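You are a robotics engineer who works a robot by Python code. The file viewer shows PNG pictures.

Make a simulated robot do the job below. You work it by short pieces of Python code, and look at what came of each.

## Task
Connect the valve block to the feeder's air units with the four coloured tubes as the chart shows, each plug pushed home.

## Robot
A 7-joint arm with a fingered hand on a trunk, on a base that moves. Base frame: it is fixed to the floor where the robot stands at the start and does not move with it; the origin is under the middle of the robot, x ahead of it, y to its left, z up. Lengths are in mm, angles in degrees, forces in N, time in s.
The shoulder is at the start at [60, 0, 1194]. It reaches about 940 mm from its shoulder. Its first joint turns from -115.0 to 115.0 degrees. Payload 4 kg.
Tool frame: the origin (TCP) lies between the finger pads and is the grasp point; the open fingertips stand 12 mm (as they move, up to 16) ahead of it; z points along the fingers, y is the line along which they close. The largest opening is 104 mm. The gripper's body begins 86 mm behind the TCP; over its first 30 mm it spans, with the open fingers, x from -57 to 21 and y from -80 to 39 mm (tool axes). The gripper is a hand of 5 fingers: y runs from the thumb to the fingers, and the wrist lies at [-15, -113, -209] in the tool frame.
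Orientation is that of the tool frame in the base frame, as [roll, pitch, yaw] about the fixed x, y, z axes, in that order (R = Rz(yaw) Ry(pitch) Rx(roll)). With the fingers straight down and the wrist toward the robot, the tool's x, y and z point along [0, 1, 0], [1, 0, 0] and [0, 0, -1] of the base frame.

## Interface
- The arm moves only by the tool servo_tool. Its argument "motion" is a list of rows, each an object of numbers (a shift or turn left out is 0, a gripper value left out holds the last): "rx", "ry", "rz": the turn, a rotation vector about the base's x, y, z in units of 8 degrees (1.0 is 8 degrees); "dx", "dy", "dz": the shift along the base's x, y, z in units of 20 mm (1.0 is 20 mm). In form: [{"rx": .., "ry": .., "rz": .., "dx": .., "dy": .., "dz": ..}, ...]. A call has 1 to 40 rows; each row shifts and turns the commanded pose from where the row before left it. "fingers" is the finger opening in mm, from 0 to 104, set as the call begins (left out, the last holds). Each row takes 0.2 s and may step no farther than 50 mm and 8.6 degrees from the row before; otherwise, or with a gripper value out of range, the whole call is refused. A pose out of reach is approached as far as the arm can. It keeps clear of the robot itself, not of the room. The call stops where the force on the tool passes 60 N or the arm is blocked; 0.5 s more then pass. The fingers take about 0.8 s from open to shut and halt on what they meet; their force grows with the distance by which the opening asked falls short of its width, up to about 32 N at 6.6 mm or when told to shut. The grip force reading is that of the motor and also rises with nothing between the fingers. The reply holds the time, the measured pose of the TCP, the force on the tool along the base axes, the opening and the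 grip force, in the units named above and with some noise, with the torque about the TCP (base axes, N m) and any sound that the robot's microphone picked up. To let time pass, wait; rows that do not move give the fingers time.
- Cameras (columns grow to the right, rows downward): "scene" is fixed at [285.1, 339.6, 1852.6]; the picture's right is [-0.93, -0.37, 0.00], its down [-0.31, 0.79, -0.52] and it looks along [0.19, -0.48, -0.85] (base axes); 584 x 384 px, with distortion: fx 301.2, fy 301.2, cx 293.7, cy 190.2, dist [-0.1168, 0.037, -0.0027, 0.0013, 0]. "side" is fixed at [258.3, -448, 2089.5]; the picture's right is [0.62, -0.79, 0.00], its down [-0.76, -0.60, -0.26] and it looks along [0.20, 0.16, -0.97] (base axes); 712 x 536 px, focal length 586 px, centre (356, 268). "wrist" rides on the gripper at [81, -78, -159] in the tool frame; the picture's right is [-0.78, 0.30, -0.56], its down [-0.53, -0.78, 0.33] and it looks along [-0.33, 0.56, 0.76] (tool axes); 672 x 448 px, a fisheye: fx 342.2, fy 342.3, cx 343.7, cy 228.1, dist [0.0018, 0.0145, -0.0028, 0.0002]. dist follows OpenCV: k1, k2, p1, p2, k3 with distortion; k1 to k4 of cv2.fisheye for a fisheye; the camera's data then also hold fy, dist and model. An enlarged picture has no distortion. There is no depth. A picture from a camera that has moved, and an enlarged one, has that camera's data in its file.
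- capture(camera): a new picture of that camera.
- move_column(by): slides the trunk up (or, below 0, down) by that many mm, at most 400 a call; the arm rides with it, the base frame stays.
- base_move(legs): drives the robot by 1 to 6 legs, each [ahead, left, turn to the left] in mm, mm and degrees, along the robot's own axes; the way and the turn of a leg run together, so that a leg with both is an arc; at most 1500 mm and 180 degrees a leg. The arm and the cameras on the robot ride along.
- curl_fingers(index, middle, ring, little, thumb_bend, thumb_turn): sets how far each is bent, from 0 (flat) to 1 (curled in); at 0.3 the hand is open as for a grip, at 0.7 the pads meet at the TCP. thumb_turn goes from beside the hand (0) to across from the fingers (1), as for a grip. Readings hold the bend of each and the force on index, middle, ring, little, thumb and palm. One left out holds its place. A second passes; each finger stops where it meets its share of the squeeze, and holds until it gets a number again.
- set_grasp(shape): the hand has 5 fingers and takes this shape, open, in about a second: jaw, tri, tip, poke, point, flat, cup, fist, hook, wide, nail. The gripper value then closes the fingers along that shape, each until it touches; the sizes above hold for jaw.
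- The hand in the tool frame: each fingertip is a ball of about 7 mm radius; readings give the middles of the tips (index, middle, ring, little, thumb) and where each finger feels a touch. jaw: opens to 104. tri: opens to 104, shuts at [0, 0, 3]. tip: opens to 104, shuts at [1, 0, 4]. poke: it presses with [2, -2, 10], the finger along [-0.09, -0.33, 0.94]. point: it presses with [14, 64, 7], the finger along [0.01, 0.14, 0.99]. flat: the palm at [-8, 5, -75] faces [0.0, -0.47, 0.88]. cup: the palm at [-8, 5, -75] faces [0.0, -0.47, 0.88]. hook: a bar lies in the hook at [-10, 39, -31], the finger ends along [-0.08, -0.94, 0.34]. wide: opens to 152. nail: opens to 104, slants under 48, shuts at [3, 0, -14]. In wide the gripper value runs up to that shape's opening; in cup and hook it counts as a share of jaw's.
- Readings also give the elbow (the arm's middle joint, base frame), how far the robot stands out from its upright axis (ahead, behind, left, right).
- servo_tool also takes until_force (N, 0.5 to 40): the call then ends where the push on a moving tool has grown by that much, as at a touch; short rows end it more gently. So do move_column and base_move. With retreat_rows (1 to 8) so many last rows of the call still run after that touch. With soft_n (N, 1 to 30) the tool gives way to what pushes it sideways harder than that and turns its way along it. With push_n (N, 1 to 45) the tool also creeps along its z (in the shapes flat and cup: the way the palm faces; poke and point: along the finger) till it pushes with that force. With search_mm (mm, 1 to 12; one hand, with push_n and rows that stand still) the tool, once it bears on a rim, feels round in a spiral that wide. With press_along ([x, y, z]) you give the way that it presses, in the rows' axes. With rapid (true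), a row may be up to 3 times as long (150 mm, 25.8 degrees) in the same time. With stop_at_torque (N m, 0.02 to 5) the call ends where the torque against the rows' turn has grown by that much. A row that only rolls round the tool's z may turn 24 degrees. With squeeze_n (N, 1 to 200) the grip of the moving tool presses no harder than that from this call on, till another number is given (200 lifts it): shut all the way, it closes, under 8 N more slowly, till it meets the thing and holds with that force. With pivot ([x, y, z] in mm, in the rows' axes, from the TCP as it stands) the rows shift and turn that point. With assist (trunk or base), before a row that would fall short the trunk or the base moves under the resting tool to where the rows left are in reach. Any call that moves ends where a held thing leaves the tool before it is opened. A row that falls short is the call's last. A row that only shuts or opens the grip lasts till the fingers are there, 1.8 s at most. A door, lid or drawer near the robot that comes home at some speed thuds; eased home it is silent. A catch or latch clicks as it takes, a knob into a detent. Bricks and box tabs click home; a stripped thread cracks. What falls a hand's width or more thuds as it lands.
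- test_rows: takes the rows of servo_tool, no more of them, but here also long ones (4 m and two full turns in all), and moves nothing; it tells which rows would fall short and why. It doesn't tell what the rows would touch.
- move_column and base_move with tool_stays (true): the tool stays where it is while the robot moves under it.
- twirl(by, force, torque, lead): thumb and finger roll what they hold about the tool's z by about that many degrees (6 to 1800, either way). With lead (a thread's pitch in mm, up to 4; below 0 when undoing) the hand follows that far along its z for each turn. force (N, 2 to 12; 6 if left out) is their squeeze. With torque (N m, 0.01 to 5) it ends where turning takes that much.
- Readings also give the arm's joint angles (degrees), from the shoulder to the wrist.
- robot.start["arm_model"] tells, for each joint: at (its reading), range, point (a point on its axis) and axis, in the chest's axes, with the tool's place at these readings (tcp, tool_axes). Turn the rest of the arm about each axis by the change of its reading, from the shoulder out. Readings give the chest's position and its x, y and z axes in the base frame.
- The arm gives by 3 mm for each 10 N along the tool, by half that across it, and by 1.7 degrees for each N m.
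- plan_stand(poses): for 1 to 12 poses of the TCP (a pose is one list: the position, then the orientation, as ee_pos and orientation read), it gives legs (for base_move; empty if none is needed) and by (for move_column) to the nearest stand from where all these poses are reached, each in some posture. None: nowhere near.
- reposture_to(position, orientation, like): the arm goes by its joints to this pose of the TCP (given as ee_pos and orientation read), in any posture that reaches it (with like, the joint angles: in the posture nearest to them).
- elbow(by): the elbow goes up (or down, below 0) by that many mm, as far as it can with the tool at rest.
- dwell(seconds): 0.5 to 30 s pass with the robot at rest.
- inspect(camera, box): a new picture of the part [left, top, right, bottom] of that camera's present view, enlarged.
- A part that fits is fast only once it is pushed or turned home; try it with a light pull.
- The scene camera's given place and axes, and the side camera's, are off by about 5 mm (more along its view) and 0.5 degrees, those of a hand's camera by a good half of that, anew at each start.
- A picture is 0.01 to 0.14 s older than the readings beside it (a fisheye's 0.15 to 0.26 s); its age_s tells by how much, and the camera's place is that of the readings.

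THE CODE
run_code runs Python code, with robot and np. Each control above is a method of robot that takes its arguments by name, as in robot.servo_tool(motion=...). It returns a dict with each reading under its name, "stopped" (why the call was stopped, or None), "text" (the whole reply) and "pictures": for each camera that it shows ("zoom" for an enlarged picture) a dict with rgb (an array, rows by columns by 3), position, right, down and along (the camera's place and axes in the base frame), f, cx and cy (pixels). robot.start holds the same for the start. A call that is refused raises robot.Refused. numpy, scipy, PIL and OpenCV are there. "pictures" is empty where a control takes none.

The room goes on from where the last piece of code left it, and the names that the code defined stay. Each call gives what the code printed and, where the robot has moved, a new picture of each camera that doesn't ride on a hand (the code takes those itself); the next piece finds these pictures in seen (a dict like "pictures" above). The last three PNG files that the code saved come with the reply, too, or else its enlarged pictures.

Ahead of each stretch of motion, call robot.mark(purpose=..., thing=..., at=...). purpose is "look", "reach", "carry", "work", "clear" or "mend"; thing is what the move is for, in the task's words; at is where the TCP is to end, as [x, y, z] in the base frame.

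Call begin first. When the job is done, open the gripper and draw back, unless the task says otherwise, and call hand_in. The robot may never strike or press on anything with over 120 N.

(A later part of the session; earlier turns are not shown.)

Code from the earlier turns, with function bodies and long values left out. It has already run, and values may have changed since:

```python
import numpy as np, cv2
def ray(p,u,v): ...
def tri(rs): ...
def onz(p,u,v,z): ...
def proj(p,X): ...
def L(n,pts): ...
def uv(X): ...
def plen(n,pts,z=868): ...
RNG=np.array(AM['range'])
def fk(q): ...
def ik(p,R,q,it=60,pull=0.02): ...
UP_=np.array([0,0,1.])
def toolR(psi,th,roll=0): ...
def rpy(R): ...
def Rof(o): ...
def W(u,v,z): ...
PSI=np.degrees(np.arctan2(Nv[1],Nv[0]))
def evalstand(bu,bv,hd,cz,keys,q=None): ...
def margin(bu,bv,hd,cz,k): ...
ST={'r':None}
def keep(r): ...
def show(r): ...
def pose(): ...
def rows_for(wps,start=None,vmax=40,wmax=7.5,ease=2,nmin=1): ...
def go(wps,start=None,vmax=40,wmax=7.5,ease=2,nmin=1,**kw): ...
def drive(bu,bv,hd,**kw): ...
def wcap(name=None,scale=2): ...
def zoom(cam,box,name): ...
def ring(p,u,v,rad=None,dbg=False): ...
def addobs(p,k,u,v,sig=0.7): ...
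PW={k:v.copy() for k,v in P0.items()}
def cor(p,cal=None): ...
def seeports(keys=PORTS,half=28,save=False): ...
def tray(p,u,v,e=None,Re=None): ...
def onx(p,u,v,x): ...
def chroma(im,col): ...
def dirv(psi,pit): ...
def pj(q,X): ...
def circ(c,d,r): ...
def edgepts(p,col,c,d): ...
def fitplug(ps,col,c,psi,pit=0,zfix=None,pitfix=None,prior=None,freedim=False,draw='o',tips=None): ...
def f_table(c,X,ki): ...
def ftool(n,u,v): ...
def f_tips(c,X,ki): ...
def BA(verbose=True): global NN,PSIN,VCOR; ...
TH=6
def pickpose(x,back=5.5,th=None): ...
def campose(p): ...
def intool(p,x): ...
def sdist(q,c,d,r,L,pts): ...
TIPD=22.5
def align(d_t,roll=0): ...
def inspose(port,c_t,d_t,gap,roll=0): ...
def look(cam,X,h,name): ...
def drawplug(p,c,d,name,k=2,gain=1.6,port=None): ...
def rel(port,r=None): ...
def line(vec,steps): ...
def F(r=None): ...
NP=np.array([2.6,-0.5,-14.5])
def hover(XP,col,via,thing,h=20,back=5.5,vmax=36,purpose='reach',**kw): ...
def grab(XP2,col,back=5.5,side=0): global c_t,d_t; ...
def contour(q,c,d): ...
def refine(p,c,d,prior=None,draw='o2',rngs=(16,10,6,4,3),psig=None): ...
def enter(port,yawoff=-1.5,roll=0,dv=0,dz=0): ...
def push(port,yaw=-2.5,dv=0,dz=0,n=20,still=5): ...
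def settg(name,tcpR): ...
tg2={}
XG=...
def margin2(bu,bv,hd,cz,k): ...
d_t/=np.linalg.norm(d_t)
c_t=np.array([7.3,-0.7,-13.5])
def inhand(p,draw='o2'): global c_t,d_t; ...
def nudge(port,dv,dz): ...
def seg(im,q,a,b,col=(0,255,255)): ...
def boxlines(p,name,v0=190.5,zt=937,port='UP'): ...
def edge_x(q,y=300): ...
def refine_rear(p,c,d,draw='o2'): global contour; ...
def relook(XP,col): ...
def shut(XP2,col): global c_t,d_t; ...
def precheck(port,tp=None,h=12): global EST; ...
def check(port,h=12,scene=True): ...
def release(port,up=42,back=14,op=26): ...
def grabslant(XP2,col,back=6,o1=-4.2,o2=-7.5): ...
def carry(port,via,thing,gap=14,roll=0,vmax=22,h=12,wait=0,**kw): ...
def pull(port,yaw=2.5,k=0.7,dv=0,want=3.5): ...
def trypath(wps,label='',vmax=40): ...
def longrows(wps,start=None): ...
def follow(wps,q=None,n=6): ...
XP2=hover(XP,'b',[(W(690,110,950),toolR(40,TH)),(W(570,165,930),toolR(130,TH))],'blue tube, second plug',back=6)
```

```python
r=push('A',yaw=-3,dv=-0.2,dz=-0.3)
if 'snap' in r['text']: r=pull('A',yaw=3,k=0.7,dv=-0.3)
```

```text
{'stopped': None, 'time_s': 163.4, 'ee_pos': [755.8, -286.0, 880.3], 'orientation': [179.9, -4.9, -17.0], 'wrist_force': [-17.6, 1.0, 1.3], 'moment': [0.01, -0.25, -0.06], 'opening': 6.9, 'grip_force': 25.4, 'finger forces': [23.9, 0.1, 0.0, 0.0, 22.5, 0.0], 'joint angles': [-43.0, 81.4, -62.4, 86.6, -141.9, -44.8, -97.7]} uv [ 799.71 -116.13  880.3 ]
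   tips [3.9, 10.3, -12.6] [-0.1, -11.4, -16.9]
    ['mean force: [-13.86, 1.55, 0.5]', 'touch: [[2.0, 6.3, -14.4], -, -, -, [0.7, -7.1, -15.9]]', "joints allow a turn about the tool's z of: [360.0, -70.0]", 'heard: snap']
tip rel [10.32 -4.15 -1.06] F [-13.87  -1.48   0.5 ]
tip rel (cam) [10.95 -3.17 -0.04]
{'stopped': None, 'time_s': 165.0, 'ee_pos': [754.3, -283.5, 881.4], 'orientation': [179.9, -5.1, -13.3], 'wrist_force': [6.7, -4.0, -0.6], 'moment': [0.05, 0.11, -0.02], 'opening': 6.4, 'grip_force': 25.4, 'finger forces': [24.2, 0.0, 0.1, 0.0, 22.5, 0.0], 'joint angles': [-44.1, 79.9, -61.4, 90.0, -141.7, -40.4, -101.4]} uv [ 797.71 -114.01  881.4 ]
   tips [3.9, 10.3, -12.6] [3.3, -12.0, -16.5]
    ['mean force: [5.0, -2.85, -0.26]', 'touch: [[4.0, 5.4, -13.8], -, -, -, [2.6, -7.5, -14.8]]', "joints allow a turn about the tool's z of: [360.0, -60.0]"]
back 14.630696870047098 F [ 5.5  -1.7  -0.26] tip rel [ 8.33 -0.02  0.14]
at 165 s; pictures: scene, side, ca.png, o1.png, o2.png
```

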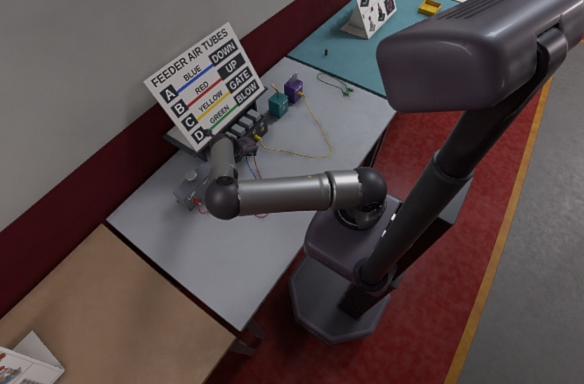

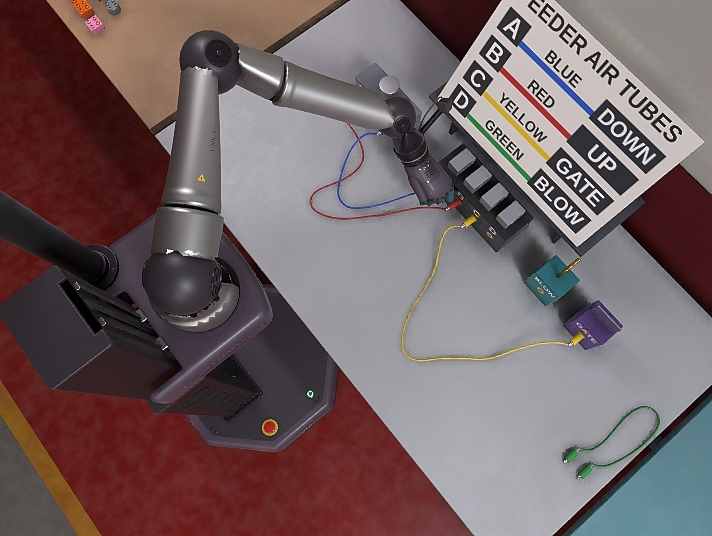

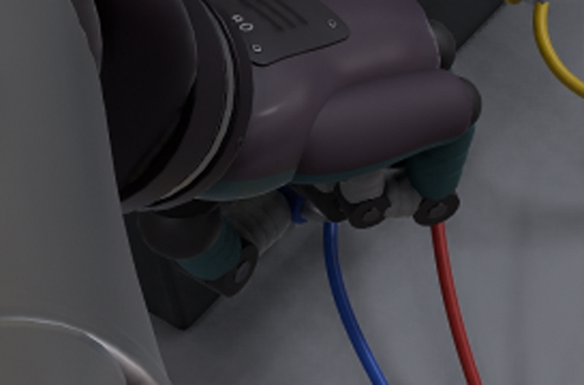

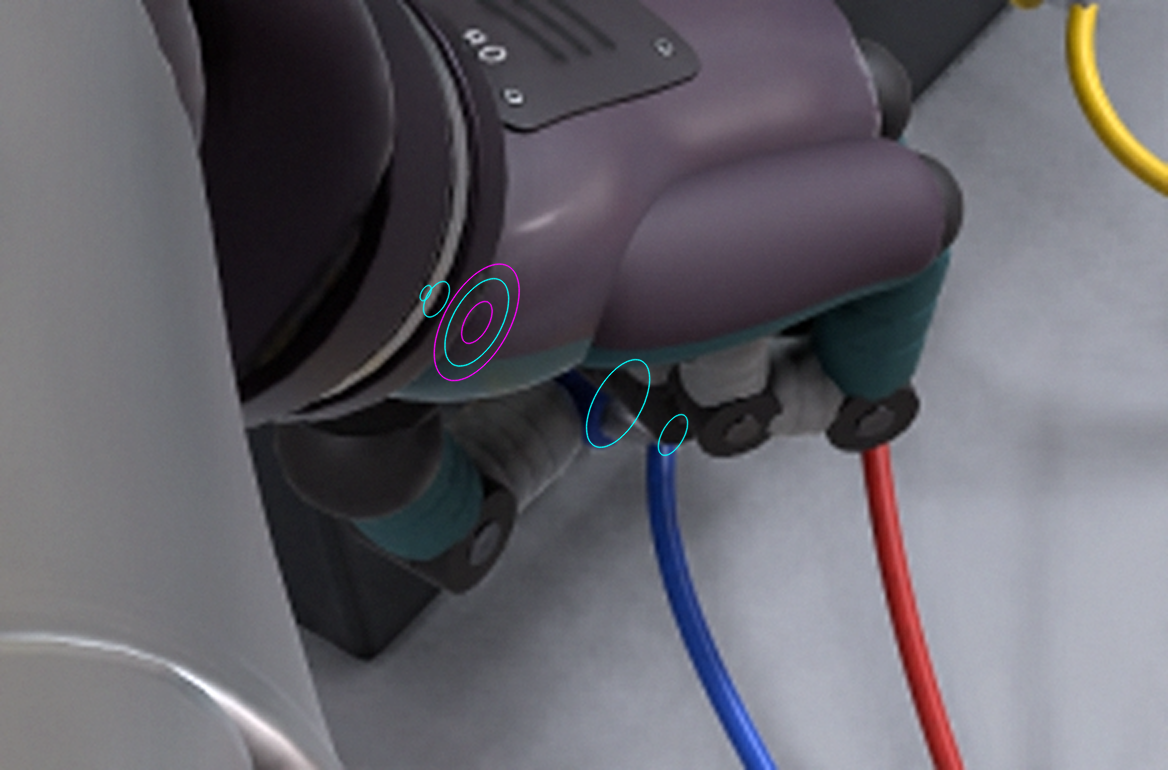

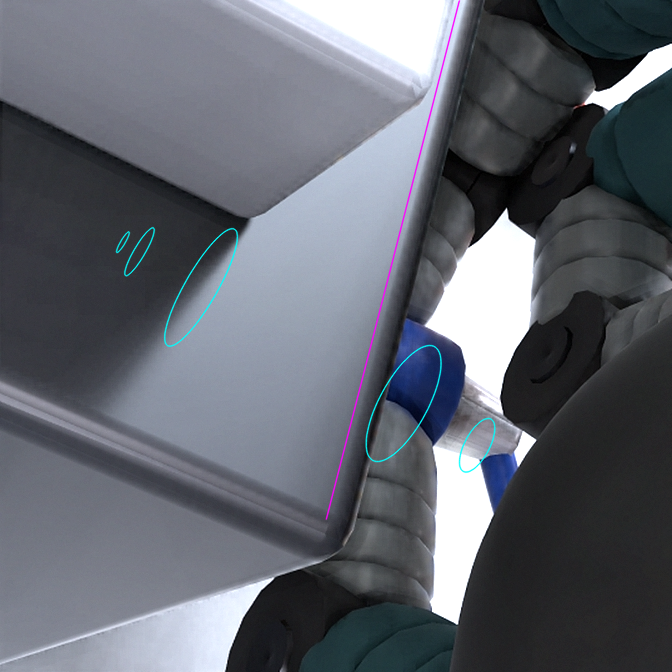

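```python
r=release('A',up=48,back=18,op=21)
print(r['text'] if isinstance(r,dict) else r)
```

```text
{'stopped': None, 'time_s': 168.4, 'ee_pos': [731.7, -279.6, 927.8], 'orientation': [179.8, -5.1, -13.4], 'wrist_force': [-0.1, 0.4, -0.6], 'moment': [0.01, 0.03, 0.0], 'opening': 21.5, 'grip_force': 0.0, 'finger forces': [0.1, 0.1, 0.0, 0.0, 0.0, 0.1], 'joint angles': [-47.9, 74.5, -65.5, 96.3, -142.0, -42.0, -105.5]} uv [ 774.8  -115.08  927.8 ]
   tips [2.6, 17.9, -14.0] [2.1, -19.1, -15.2]
    ["joints allow a turn about the tool's z of: [360.0, -60.0]"]
time_s: 168.4
ee_pos: [731.7, -279.6, 927.8]
orientation: [179.8, -5.1, -13.4]
wrist_force: [-0.1, 0.4, -0.6]
moment: [0.01, 0.03, 0.0]
opening: 21.5
grip_force: 0.0
shape: nail
bend: [0.72, 0.93, 0.95, 0.96, 0.5, 1.0]
finger forces: [0.1, 0.1, 0.0, 0.0, 0.0, 0.1]
fingertips: [[2.6, 17.9, -14.0], [-8.7, -4.4, -48.2], [-25.5, -6.8, -56.1], [-36.3, -7.6, -62.6], [2.1, -19.1, -15.2]]
joint angles: [-47.9, 74.5, -65.5, 96.3, -142.0, -42.0, -105.5]
elbow: [537.7, 93.8, 1285.0]
joints allow a turn about the tool's z of: [360.0, -60.0]
trunk travel left (down, up): [-772.0, 218.0]
robot x, y, heading: [207.1, -87.2, -12.6]
stands out: [580.0, 276.0, 336.0, 276.0]
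chest position: [209.5, -86.6, 1191.2]
chest axes: [[0.9768, -0.2141, -0.0016], [0.2141, 0.9768, -0.0014], [0.0019, 0.001, 1.0]]
at 168 s; pictures: scene, side
```

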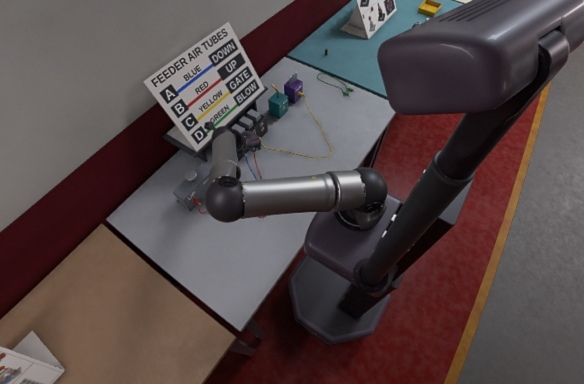

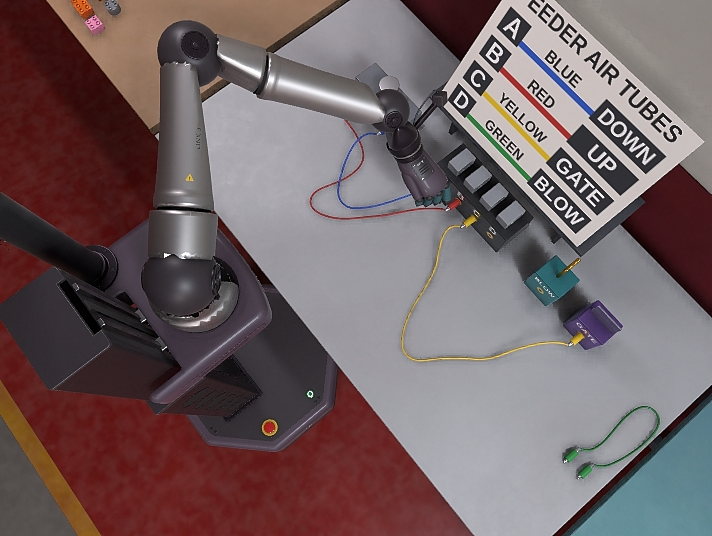

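```python
print(tg2.keys(), RNG, NP, TIPD, c_t, d_t)
for k in ['g1','g2','BLOW','D']:
    print(k, uv(tg2[k][0]), np.round(tg2[k][1],2).tolist())
```

```text
dict_keys(['UP', 'DOWN', 'A', 'B', 'C', 'D', 'BLOW', 'GATE', 'r1', 'r2', 'b1', 'b2', 'g1', 'g2']) [[-112.  112.]
 [ -18.  155.]
 [-147.  147.]
 [   2.  152.]
 [-164.  164.]
 [-115.  115.]
 [-172.  172.]] [  2.6  -0.5 -14.5] 22.5 [  9.84  -0.68 -13.33] [1.   0.01 0.09]
g1 [ 651.78 -704.27  844.11] [[-0.97, 0.23, -0.1], [0.23, 0.97, 0.02], [0.1, 0.0, -0.99]]
g2 [ 651.46 -743.45  844.11] [[-0.97, 0.23, -0.1], [0.23, 0.97, 0.02], [0.1, 0.0, -0.99]]
BLOW [ 801.69 -420.65  881.16] [[0.96, -0.25, 0.08], [-0.25, -0.97, -0.02], [0.09, 0.0, -1.0]]
D [ 802.45 -265.09  881.17] [[0.96, -0.25, 0.08], [-0.25, -0.97, -0.02], [0.09, 0.0, -1.0]]
at 168 s; pictures: none, as the robot has not moved
```

```python
XGn=[]
for i in (0,1):
    pb=look('side',XG[i][:3],24,'sa'); x=fitplug([pb],'g',XG[i][:3],XG[i][3],zfix=858,pitfix=(0,.1),draw='o%d'%(i+1)); XGn.append(x); print(uv(x[:3]),x[3:])
pw=zoom('wrist',[0,0,672,448],'wa')
```

```text
[ 645.17 -704.66  858.  ] [166.73  -0.01   6.84  25.76]
[ 644.82 -743.83  858.  ] [166.78  -0.01   6.84  25.76]
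at 168 s; pictures: sa.png, o2.png, wa.png
```

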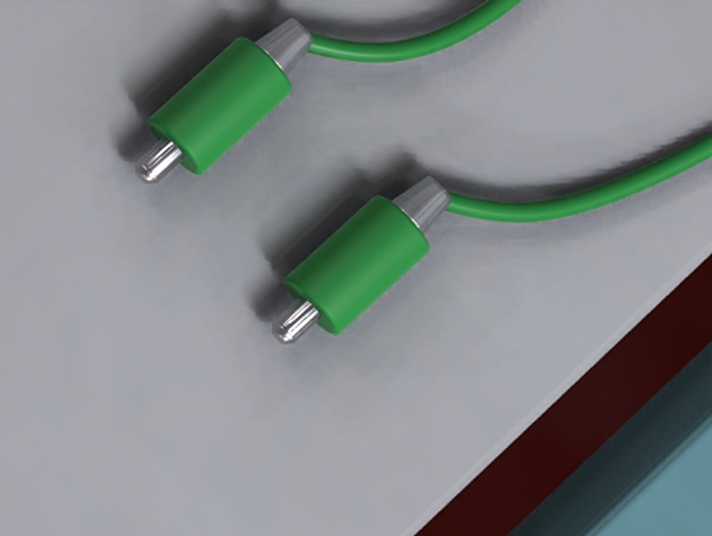

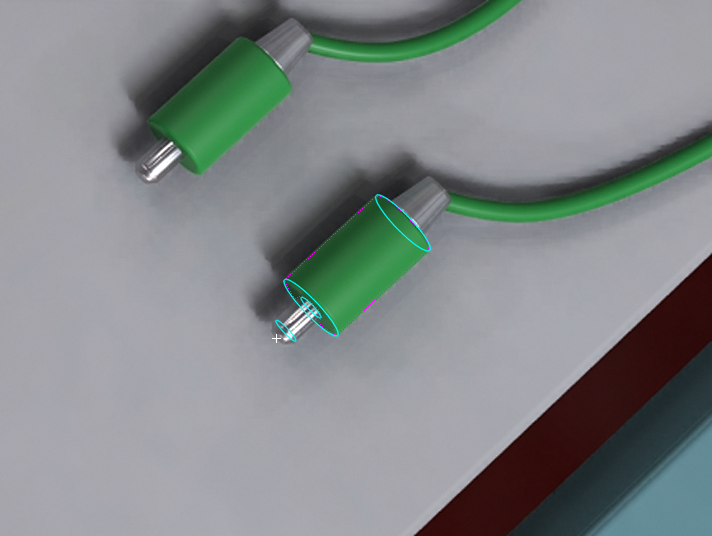

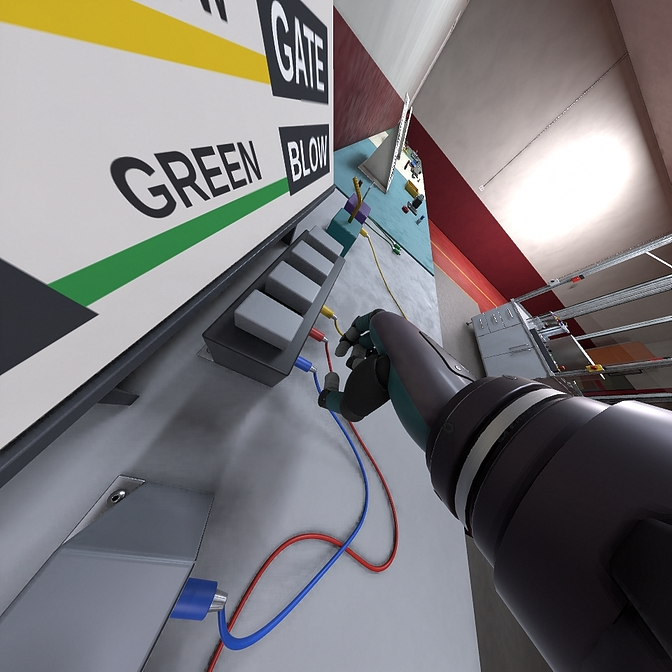

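```python
for hd in (PSI,PSI-15):
  for bu in (150,185,215):
    for bv in (-420,-470,-520):
        ms=[margin2(bu,bv,hd,1195,k) for k in ['g2','g1','BLOW','D']]
        print(round(hd),bu,bv,'leg',round(np.hypot(434-bu,-740-bv)),[round(m[0]) for m in ms], ms[0][1].round(0), ms[3][1].round(0))
```

```text
-12 150 -420 leg 428 [27, 34, 62, 45] [  50.   86.   23.   37.    1.   88. -129.] [-42.  81. -43.  50.   9.  70. 117.]
-12 150 -470 leg 392 [36, 42, 57, 38] [  50.   80.   25.   51.    0.   79. -126.] [-43.  84. -41.  40.   8.  77. 121.]
-12 150 -520 leg 359 [44, 49, 52, 23] [  50.   77.   28.   61.   -1.   71. -123.] [-41.  89. -39.  25.   7.  87. 125.]
-12 185 -420 leg 405 [32, 39, 67, 50] [  54.   81.   22.   48.    0.   83. -131.] [-48.  78. -44.  61.  10.  65. 117.]
-12 185 -470 leg 367 [40, 46, 62, 43] [  54.   76.   25.   60.   -0.   75. -128.] [-49.  80. -42.  53.   9.  72. 121.]
-12 185 -520 leg 332 [47, 51, 57, 36] [  53.   74.   27.   69.   -1.   68. -125.] [-48.  83. -40.  42.   9.  79. 125.]
-12 215 -420 leg 388 [36, 41, 68, 54] [  57.   78.   22.   56.    0.   79. -133.] [-52.  75. -44.  69.  11.  61. 118.]
-12 215 -470 leg 348 [42, 45, 63, 47] [  57.   74.   24.   67.   -0.   71. -130.] [-53.  77. -42.  61.  10.  68. 122.]
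-12 215 -520 leg 310 [45, 49, 59, 40] [  56.   71.   27.   76.   -1.   65. -127.] [-53.  80. -41.  52.  10.  75. 126.]
-27 150 -420 leg 428 [30, 37, 60, 43] [  35.   84.   24.   41.   -0.   85. -128.] [-57.  82. -41.  47.   8.  72. 119.]
-27 150 -470 leg 392 [38, 44, 56, 34] [  35.   79.   27.   54.   -1.   77. -125.] [-57.  86. -40.  36.   7.  80. 123.]
-27 150 -520 leg 359 [45, 50, 50, 15] [  34.   76.   30.   63.   -2.   70. -121.] [-54.  92. -37.  17.   6.  92. 127.]
-27 185 -420 leg 405 [35, 41, 57, 48] [  39.   80.   24.   52.   -1.   80. -130.] [-62.  78. -42.  58.   8.  67. 119.]
-27 185 -470 leg 367 [43, 48, 54, 41] [  39.   76.   27.   63.   -1.   72. -126.] [-63.  81. -40.  49.   8.  74. 123.]
-27 185 -520 leg 332 [49, 53, 51, 33] [  38.   73.   29.   72.   -2.   66. -123.] [-62.  85. -39.  37.   7.  82. 127.]
-27 215 -420 leg 388 [38, 43, 54, 46] [  42.   77.   24.   59.   -1.   77. -132.] [-66.  75. -42.  66.   9.  63. 120.]
-27 215 -470 leg 348 [44, 47, 50, 45] [  42.   73.   26.   69.   -2.   70. -128.] [-67.  78. -40.  58.   8.  70. 124.]
-27 215 -520 leg 310 [48, 51, 48, 37] [  41.   71.   29.   78.   -2.   63. -124.] [-67.  81. -39.  48.   8.  78. 128.]
at 168 s; pictures: none, as the robot has not moved
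```

```python
tcp,Rp=pickpose(XGn[1],6)
robot.mark(purpose='reach',thing='green tube plug',at=[float(v) for v in tcp])
r=drive(200,-460,PSI)
print(uv(np.r_[r['robot x, y, heading'][:2],0]))
via=[(W(715,-590,945),toolR(287,TH)),(W(680,-680,925),toolR(217,TH))]
follow(via+[(tcp+UP_*20,Rp)])
trypath(via+[(tcp+UP_*20,Rp)],'g2');
```

```text
{'stopped': None, 'time_s': 171.2, 'ee_pos': [623.3, -688.5, 928.2], 'orientation': [179.8, -5.0, -13.1], 'wrist_force': [-0.1, 0.1, -0.3], 'moment': [0.03, -0.04, -0.01], 'opening': 21.5, 'grip_force': 0.2, 'finger forces': [0.1, 0.0, 0.0, 0.0, 0.0, 0.0], 'joint angles': [-47.9, 74.6, -65.6, 96.3, -142.0, -42.0, -105.4]} uv [ 757.21 -537.74  928.2 ]
   tips [2.6, 17.9, -14.0] [2.1, -19.1, -15.2]
[98.9, -499.2, -11.9] [98.1, -498.7, 1191.1]
[ 204.31 -466.09    0.  ]
[ -34.   85.  -78.   80. -134.  -86.  -66.] 0.0 0.0 elbow [ 548. -264. 1220.]
[  -4.   85.  -71.   65. -119. -109.  -16.] 0.0 0.0 elbow [ 611. -439. 1221.]
[  15.   85.  -59.   65. -104. -102.   18.] 0.0 0.0 elbow [ 600. -554. 1221.]
g2 26 every row is in reach
fingertips at the last pose, as now bent (base frame): [[479.0, -849.0, 878.0], [489.0, -874.0, 910.0], [504.0, -881.0, 916.0], [516.0, -884.0, 921.0], [471.0, -885.0, 879.0]]
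at 171 s; pictures: scene, side
```

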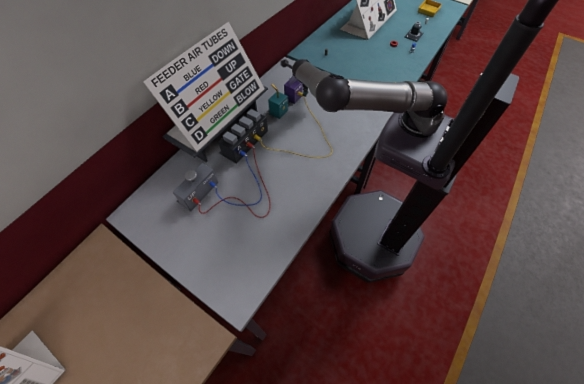

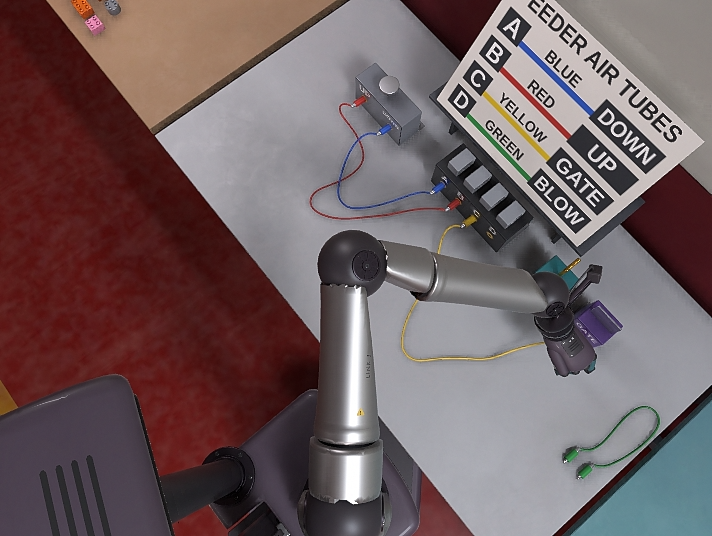

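```python
XP=XGn[1]
XP2=hover(XP,'g',via,'green tube plug',back=6)
```

```text
{'stopped': None, 'time_s': 178.1, 'ee_pos': [476.5, -867.0, 863.4], 'orientation': [-179.9, -6.1, 166.9], 'wrist_force': [0.0, -0.2, 0.3], 'moment': [-0.02, -0.01, 0.0], 'opening': 21.5, 'grip_force': 0.0, 'finger forces': [0.0, 0.0, 0.1, 0.0, 0.1, 0.0], 'joint angles': [15.9, 82.6, -54.7, 66.0, -107.6, -98.7, 18.6]} uv [ 652.4  -743.72  863.4 ]
   tips [2.6, 17.9, -14.0] [2.1, -19.1, -15.2]
    ["joints allow a turn about the tool's z of: [320.0, -220.0]"]
plug [ 643.8  -742.7   857.95] [166.53  -0.01   6.84  25.72] (array([7.15, 1.5 , 7.56]), array([0.99, 0.01, 0.11]), (np.float64(0.4), np.float64(6.2)))
at 178 s; pictures: scene, side, wp.png, o1.png
```

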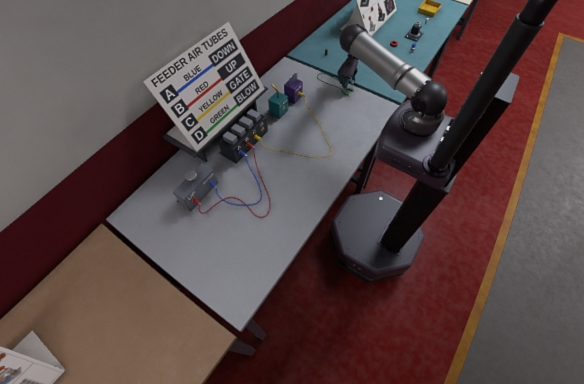

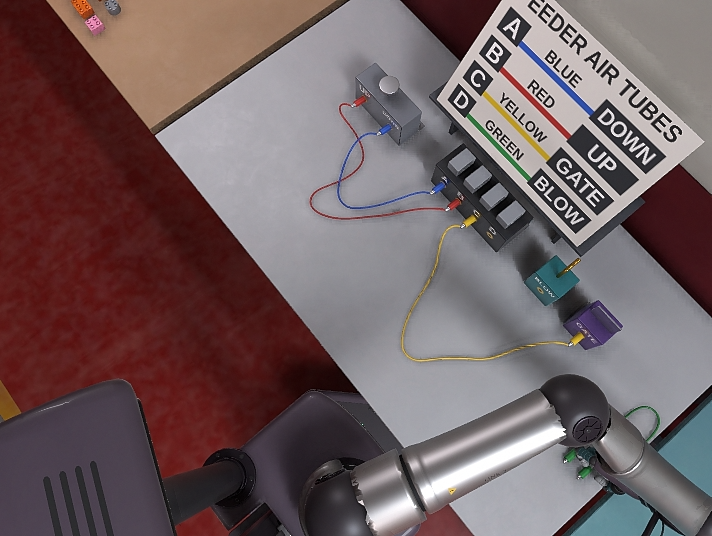

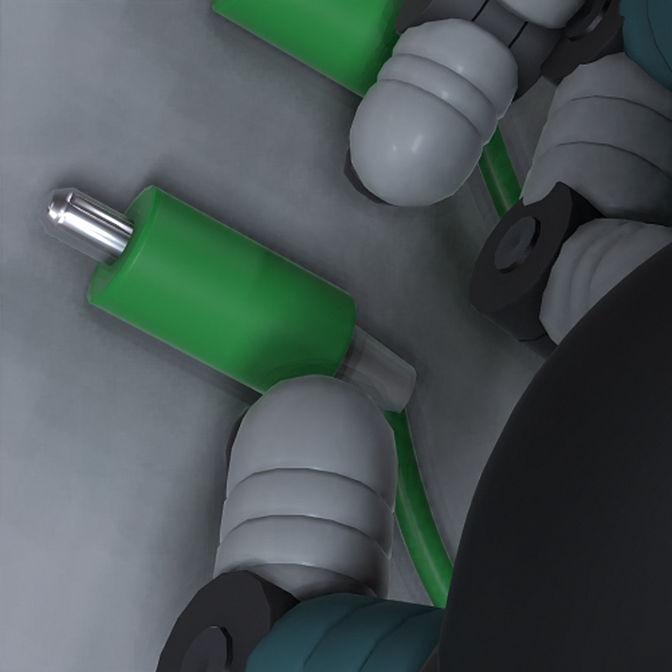

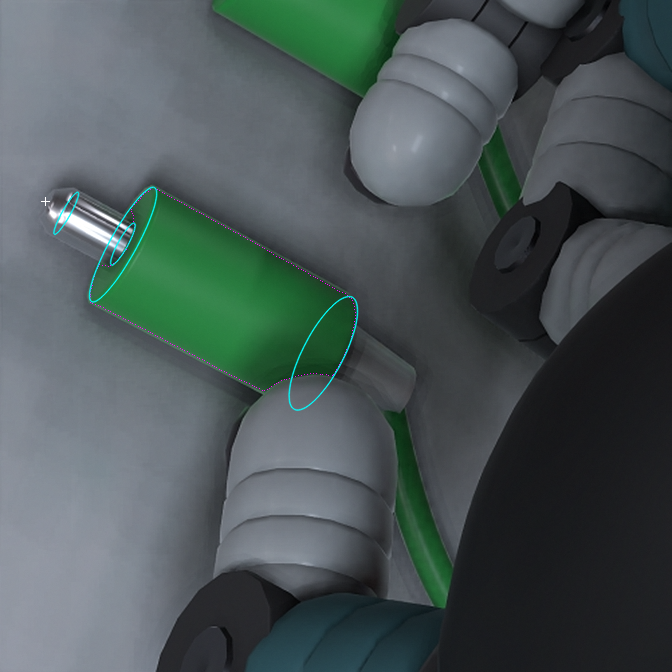

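```python
r=grabslant(XP2,'g')
```

```text
{'stopped': "stopped in row 9: the force on the tool changed by as much as was asked; the commanded pose now lies on the row's line, as far along as the tool got", 'time_s': 180.3, 'ee_pos': [474.2, -872.8, 843.3], 'orientation': [179.9, -5.8, 166.4], 'wrist_force': [-0.5, 0.2, -0.1], 'moment': [-0.01, -0.02, 0.01], 'opening': 21.3, 'grip_force': 0.1, 'finger forces': [0.1, 0.0, 0.1, 0.1, 0.1, 0.1], 'joint angles': [17.9, 85.1, -53.7, 63.4, -106.5, -97.6, 18.7]} uv [ 651.41 -749.88  843.3 ]
   tips [2.6, 17.9, -14.0] [2.1, -19.1, -15.2]
    ['touch: [[1.7, 17.1, -8.1], -, -, -, -]', "joints allow a turn about the tool's z of: [310.0, -220.0]", "stopped in row 9: the force on the tool changed by as much as was asked; the commanded pose now lies on the row's line, as far along as the tool got"]
ec [ 475.75 -874.7   843.36] planned [ 473.57 -872.61  844.11]
at 180 s; pictures: scene, side, wq.png
```

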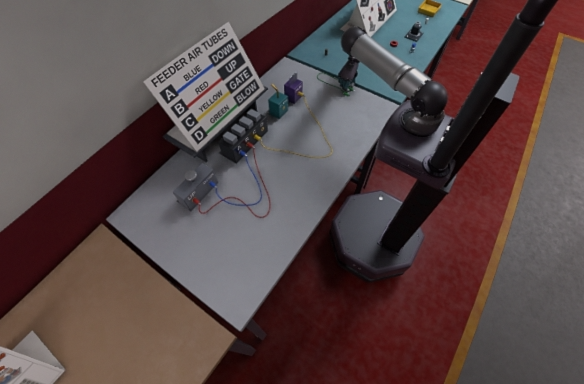

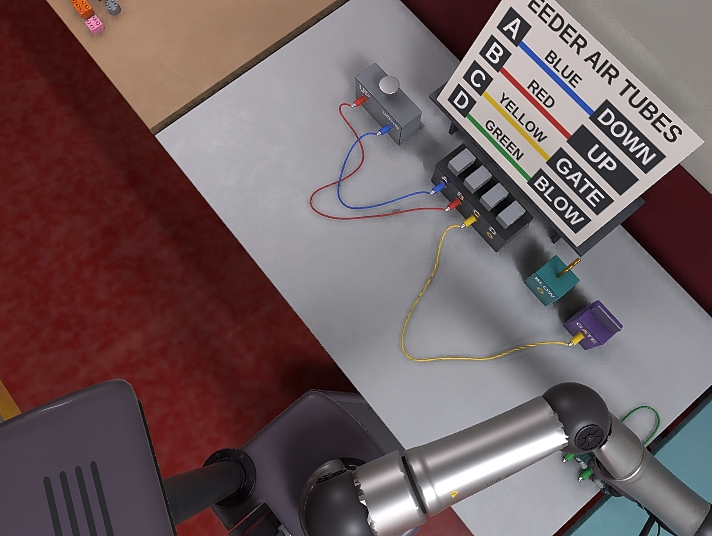

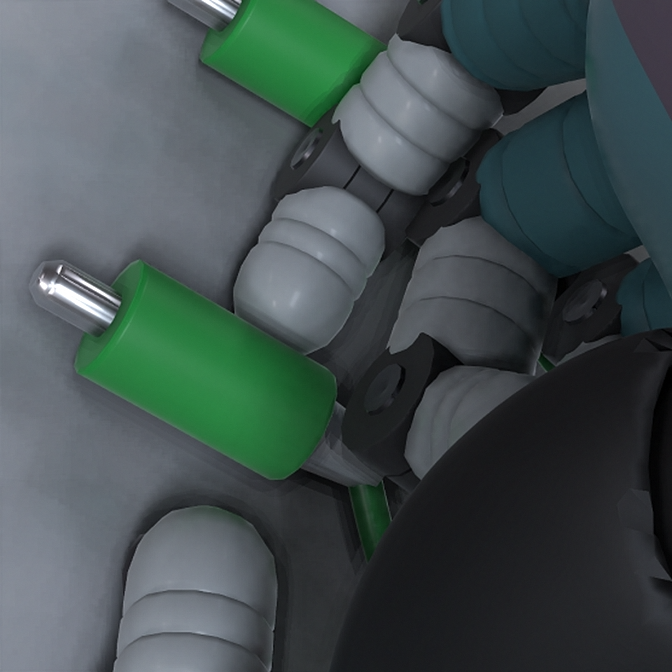

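```python
shut(XP2,'g')
tp,Rt=inspose(PW['BLOW'],c_t,d_t,14,0)
viaB=[(W(655,-700,895),toolR(190,TH)),(W(660,-590,915),toolR(250,TH)),(W(705,-460,905),toolR(320,TH))]
follow(viaB+[(tp,Rt)])
trypath([(pose()[0]+UP_*18,pose()[1])]+viaB+[(tp,Rt),(tp+NN*26,Rt)],'BLOW');
```

```text
{'stopped': None, 'time_s': 182.3, 'ee_pos': [474.4, -873.6, 842.2], 'orientation': [179.9, -5.7, 166.4], 'wrist_force': [1.1, -0.3, 2.4], 'moment': [0.01, 0.01, -0.03], 'opening': 10.5, 'grip_force': 5.1, 'finger forces': [7.1, 0.1, 0.0, 0.0, 5.2, 0.0], 'joint angles': [17.9, 85.2, -53.6, 63.2, -106.5, -97.6, 18.8]} uv [ 651.77 -750.62  842.2 ]
   tips [4.2, 11.4, -13.5] [3.4, -12.8, -15.7]
    ['touch: [[4.4, 7.7, -13.0], -, -, -, [3.3, -6.3, -15.4]]', "joints allow a turn about the tool's z of: [310.0, -220.0]"]
by colour [  9.74  -0.34 -13.25] (np.float64(-2.8), np.float64(5.7)) ec z 842.7306624112421
in hand [ 10.13  -0.7  -14.08] (np.float64(-3.4), np.float64(6.0)) raw pinch depth -17.1 used -14.8
[   7.   78.  -54.   69. -120. -100.    5.] 0.0 0.0 elbow [ 603. -508. 1263.]
[ -23.   74.  -58.   82. -140.  -89.  -32.] 0.0 0.0 elbow [ 573. -336. 1285.]
[ -55.   77.  -63.   92. -146.  -63.  -71.] 0.0 0.0 elbow [ 454. -186. 1270.]
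[ -58.   86.  -68.   84. -137.  -56.  -89.] 0.0 0.0 elbow [ 447. -172. 1216.]
BLOW 26 every row is in reach
fingertips at the last pose, as now bent (base frame): [[689.0, -594.0, 894.0], [677.0, -576.0, 934.0], [661.0, -567.0, 939.0], [650.0, -564.0, 944.0], [694.0, -570.0, 895.0]]
at 182 s; pictures: scene, side, wg.png, o2.png
```

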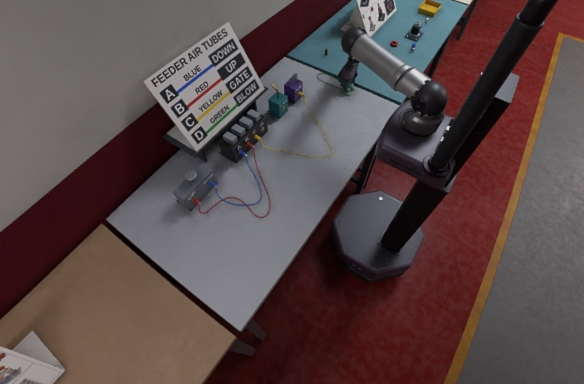

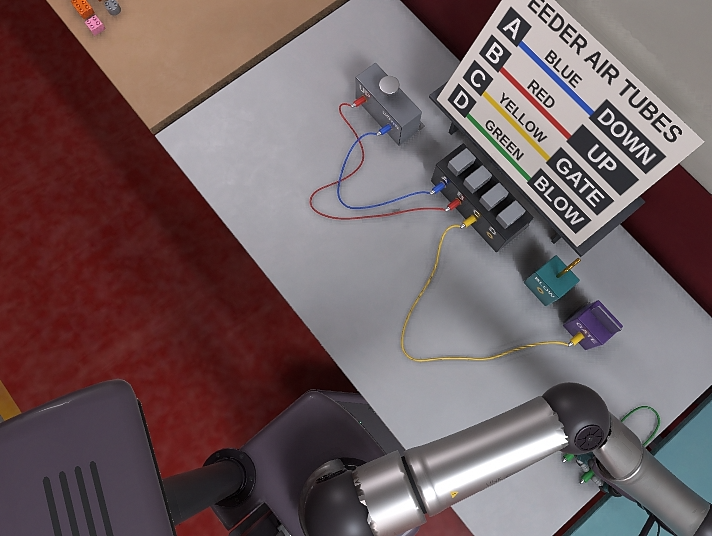

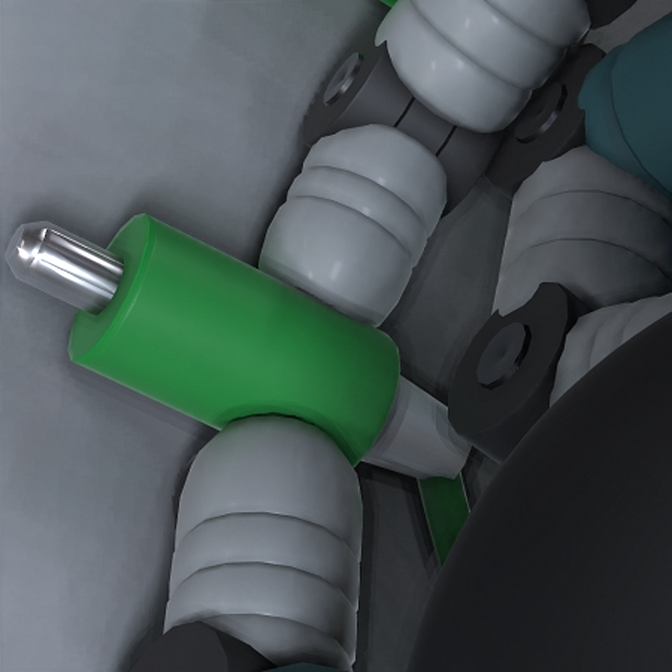

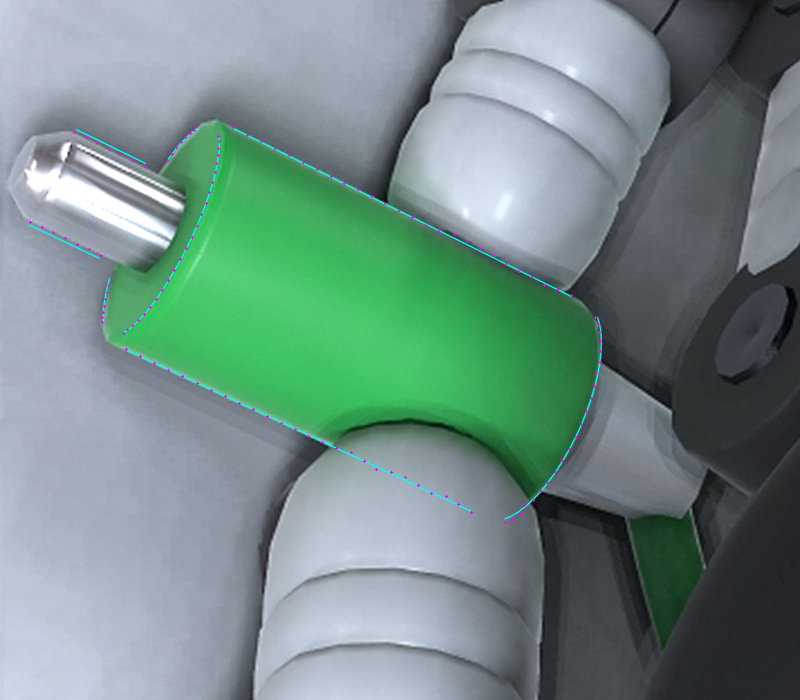

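```python
r=carry('BLOW',viaB,'green tube plug to BLOW',vmax=32,wait=1)
```

```text
29 rows
{'stopped': None, 'time_s': 189.3, 'ee_pos': [663.8, -575.7, 881.0], 'orientation': [179.8, -6.0, -16.0], 'wrist_force': [0.2, -0.4, 0.1], 'moment': [-0.02, 0.01, -0.01], 'opening': 9.9, 'grip_force': 4.7, 'finger forces': [4.3, 0.0, 0.1, 0.1, 4.2, 0.0], 'joint angles': [-56.4, 82.7, -63.7, 84.6, -142.8, -53.4, -85.4]} uv [ 772.41 -418.86  881.  ]
   tips [3.1, 11.0, -14.5] [4.7, -13.2, -16.6]
    ['touch: [[2.8, 6.0, -13.6], -, -, -, [2.6, -7.3, -15.7]]', "joints allow a turn about the tool's z of: [360.0, -80.0]"]
in hand [ 10.19  -0.24 -13.22] (np.float64(0.4), np.float64(7.5)) raw pinch depth -16.2 used -14.2
  tip rel [-13.91   0.87  -0.42]
  tip rel [-15.46  -0.67  -0.65]
  tip rel [-14.    -1.84  -1.3 ]
  tip rel [-14.55  -0.29  -0.69]
  heading err -3.7361991608807887 pitch -1.2360766969404613
at 189 s; pictures: scene, side, ca.png, o2.png, o1.png
```

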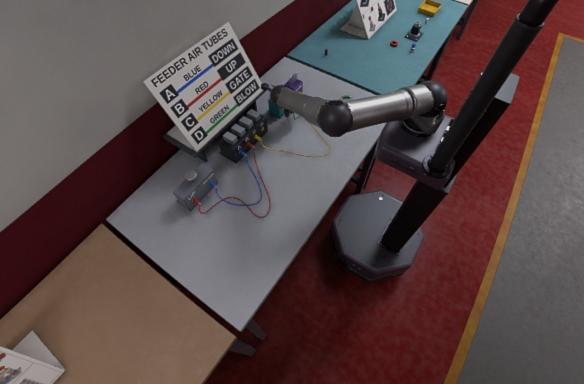

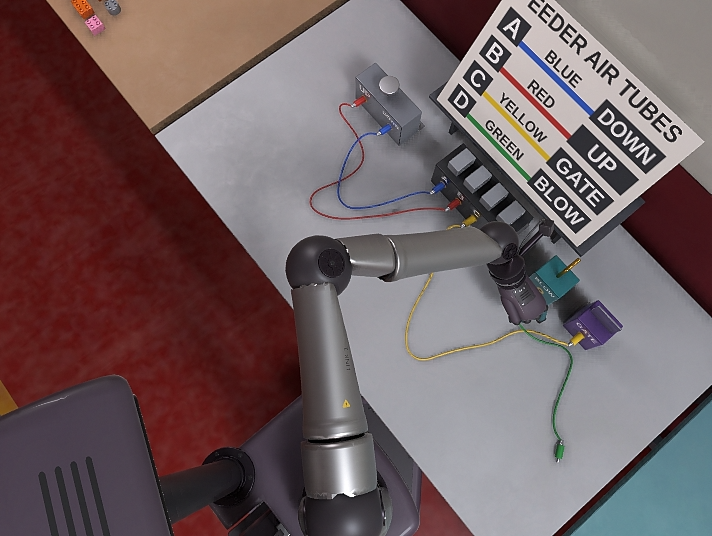

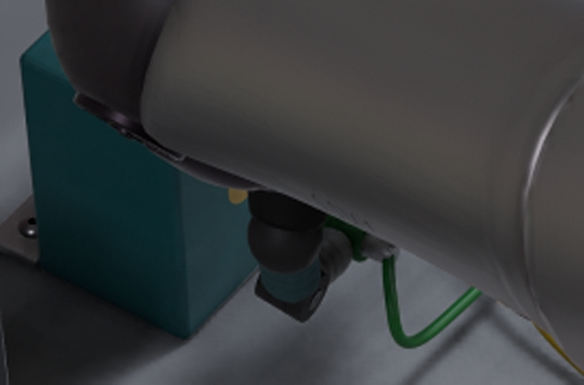

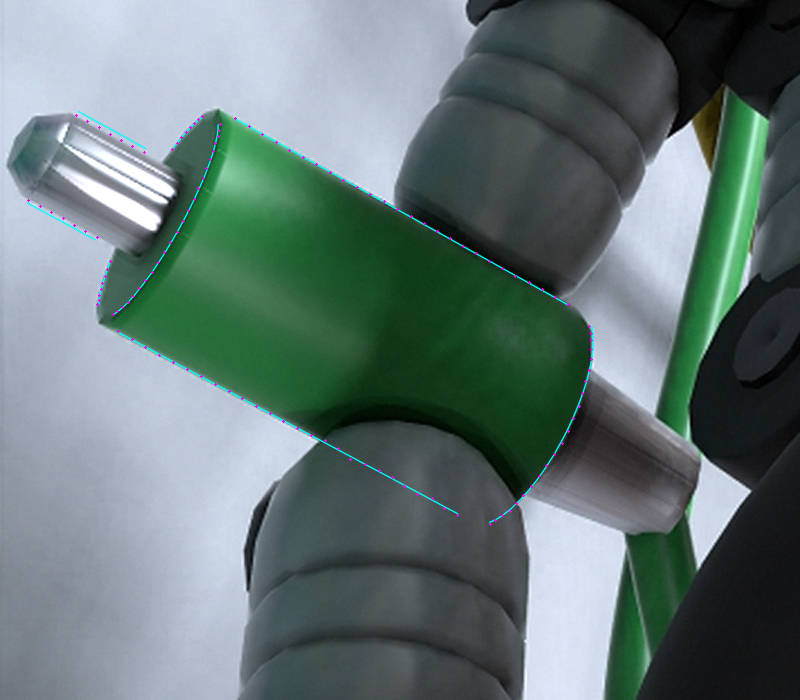

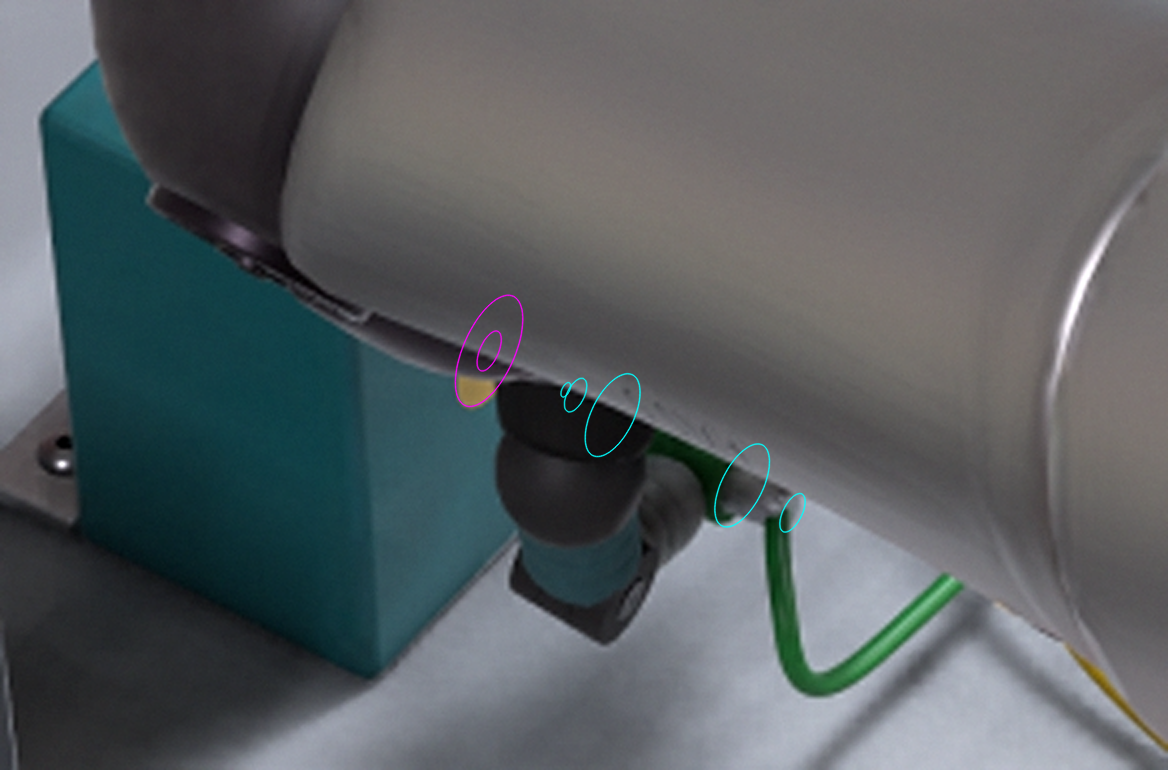

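```python
r=enter('BLOW',dz=-0.4)
```

```text
{'stopped': "stopped in row 8: the force on the tool changed by as much as was asked; the commanded pose now lies on the row's line, as far along as the tool got", 'time_s': 191.5, 'ee_pos': [680.4, -580.4, 881.2], 'orientation': [179.4, -7.4, -13.7], 'wrist_force': [-0.7, -0.8, -0.1], 'moment': [-0.01, -0.02, -0.01], 'opening': 9.9, 'grip_force': 5.4, 'finger forces': [4.5, 0.0, 0.1, 0.0, 4.3, 0.0], 'joint angles': [-55.3, 83.4, -64.0, 82.9, -142.9, -51.5, -86.3]} uv [ 789.63 -419.86  881.2 ]
   tips [3.1, 11.0, -14.5] [3.5, -12.9, -16.1]
    ['touch: [[3.1, 6.1, -14.3], -, -, -, [2.9, -8.3, -14.8]]', "joints allow a turn about the tool's z of: [360.0, -80.0]", "stopped in row 8: the force on the tool changed by as much as was asked; the commanded pose now lies on the row's line, as far along as the tool got"]
tip rel [ 1.53 -0.28  0.19] F [-0.51 -0.93 -0.1 ]
tip rel (cam) [ 1.83 -1.07  0.97]
at 192 s; pictures: scene, side, ca.png, o1.png, o2.png
```

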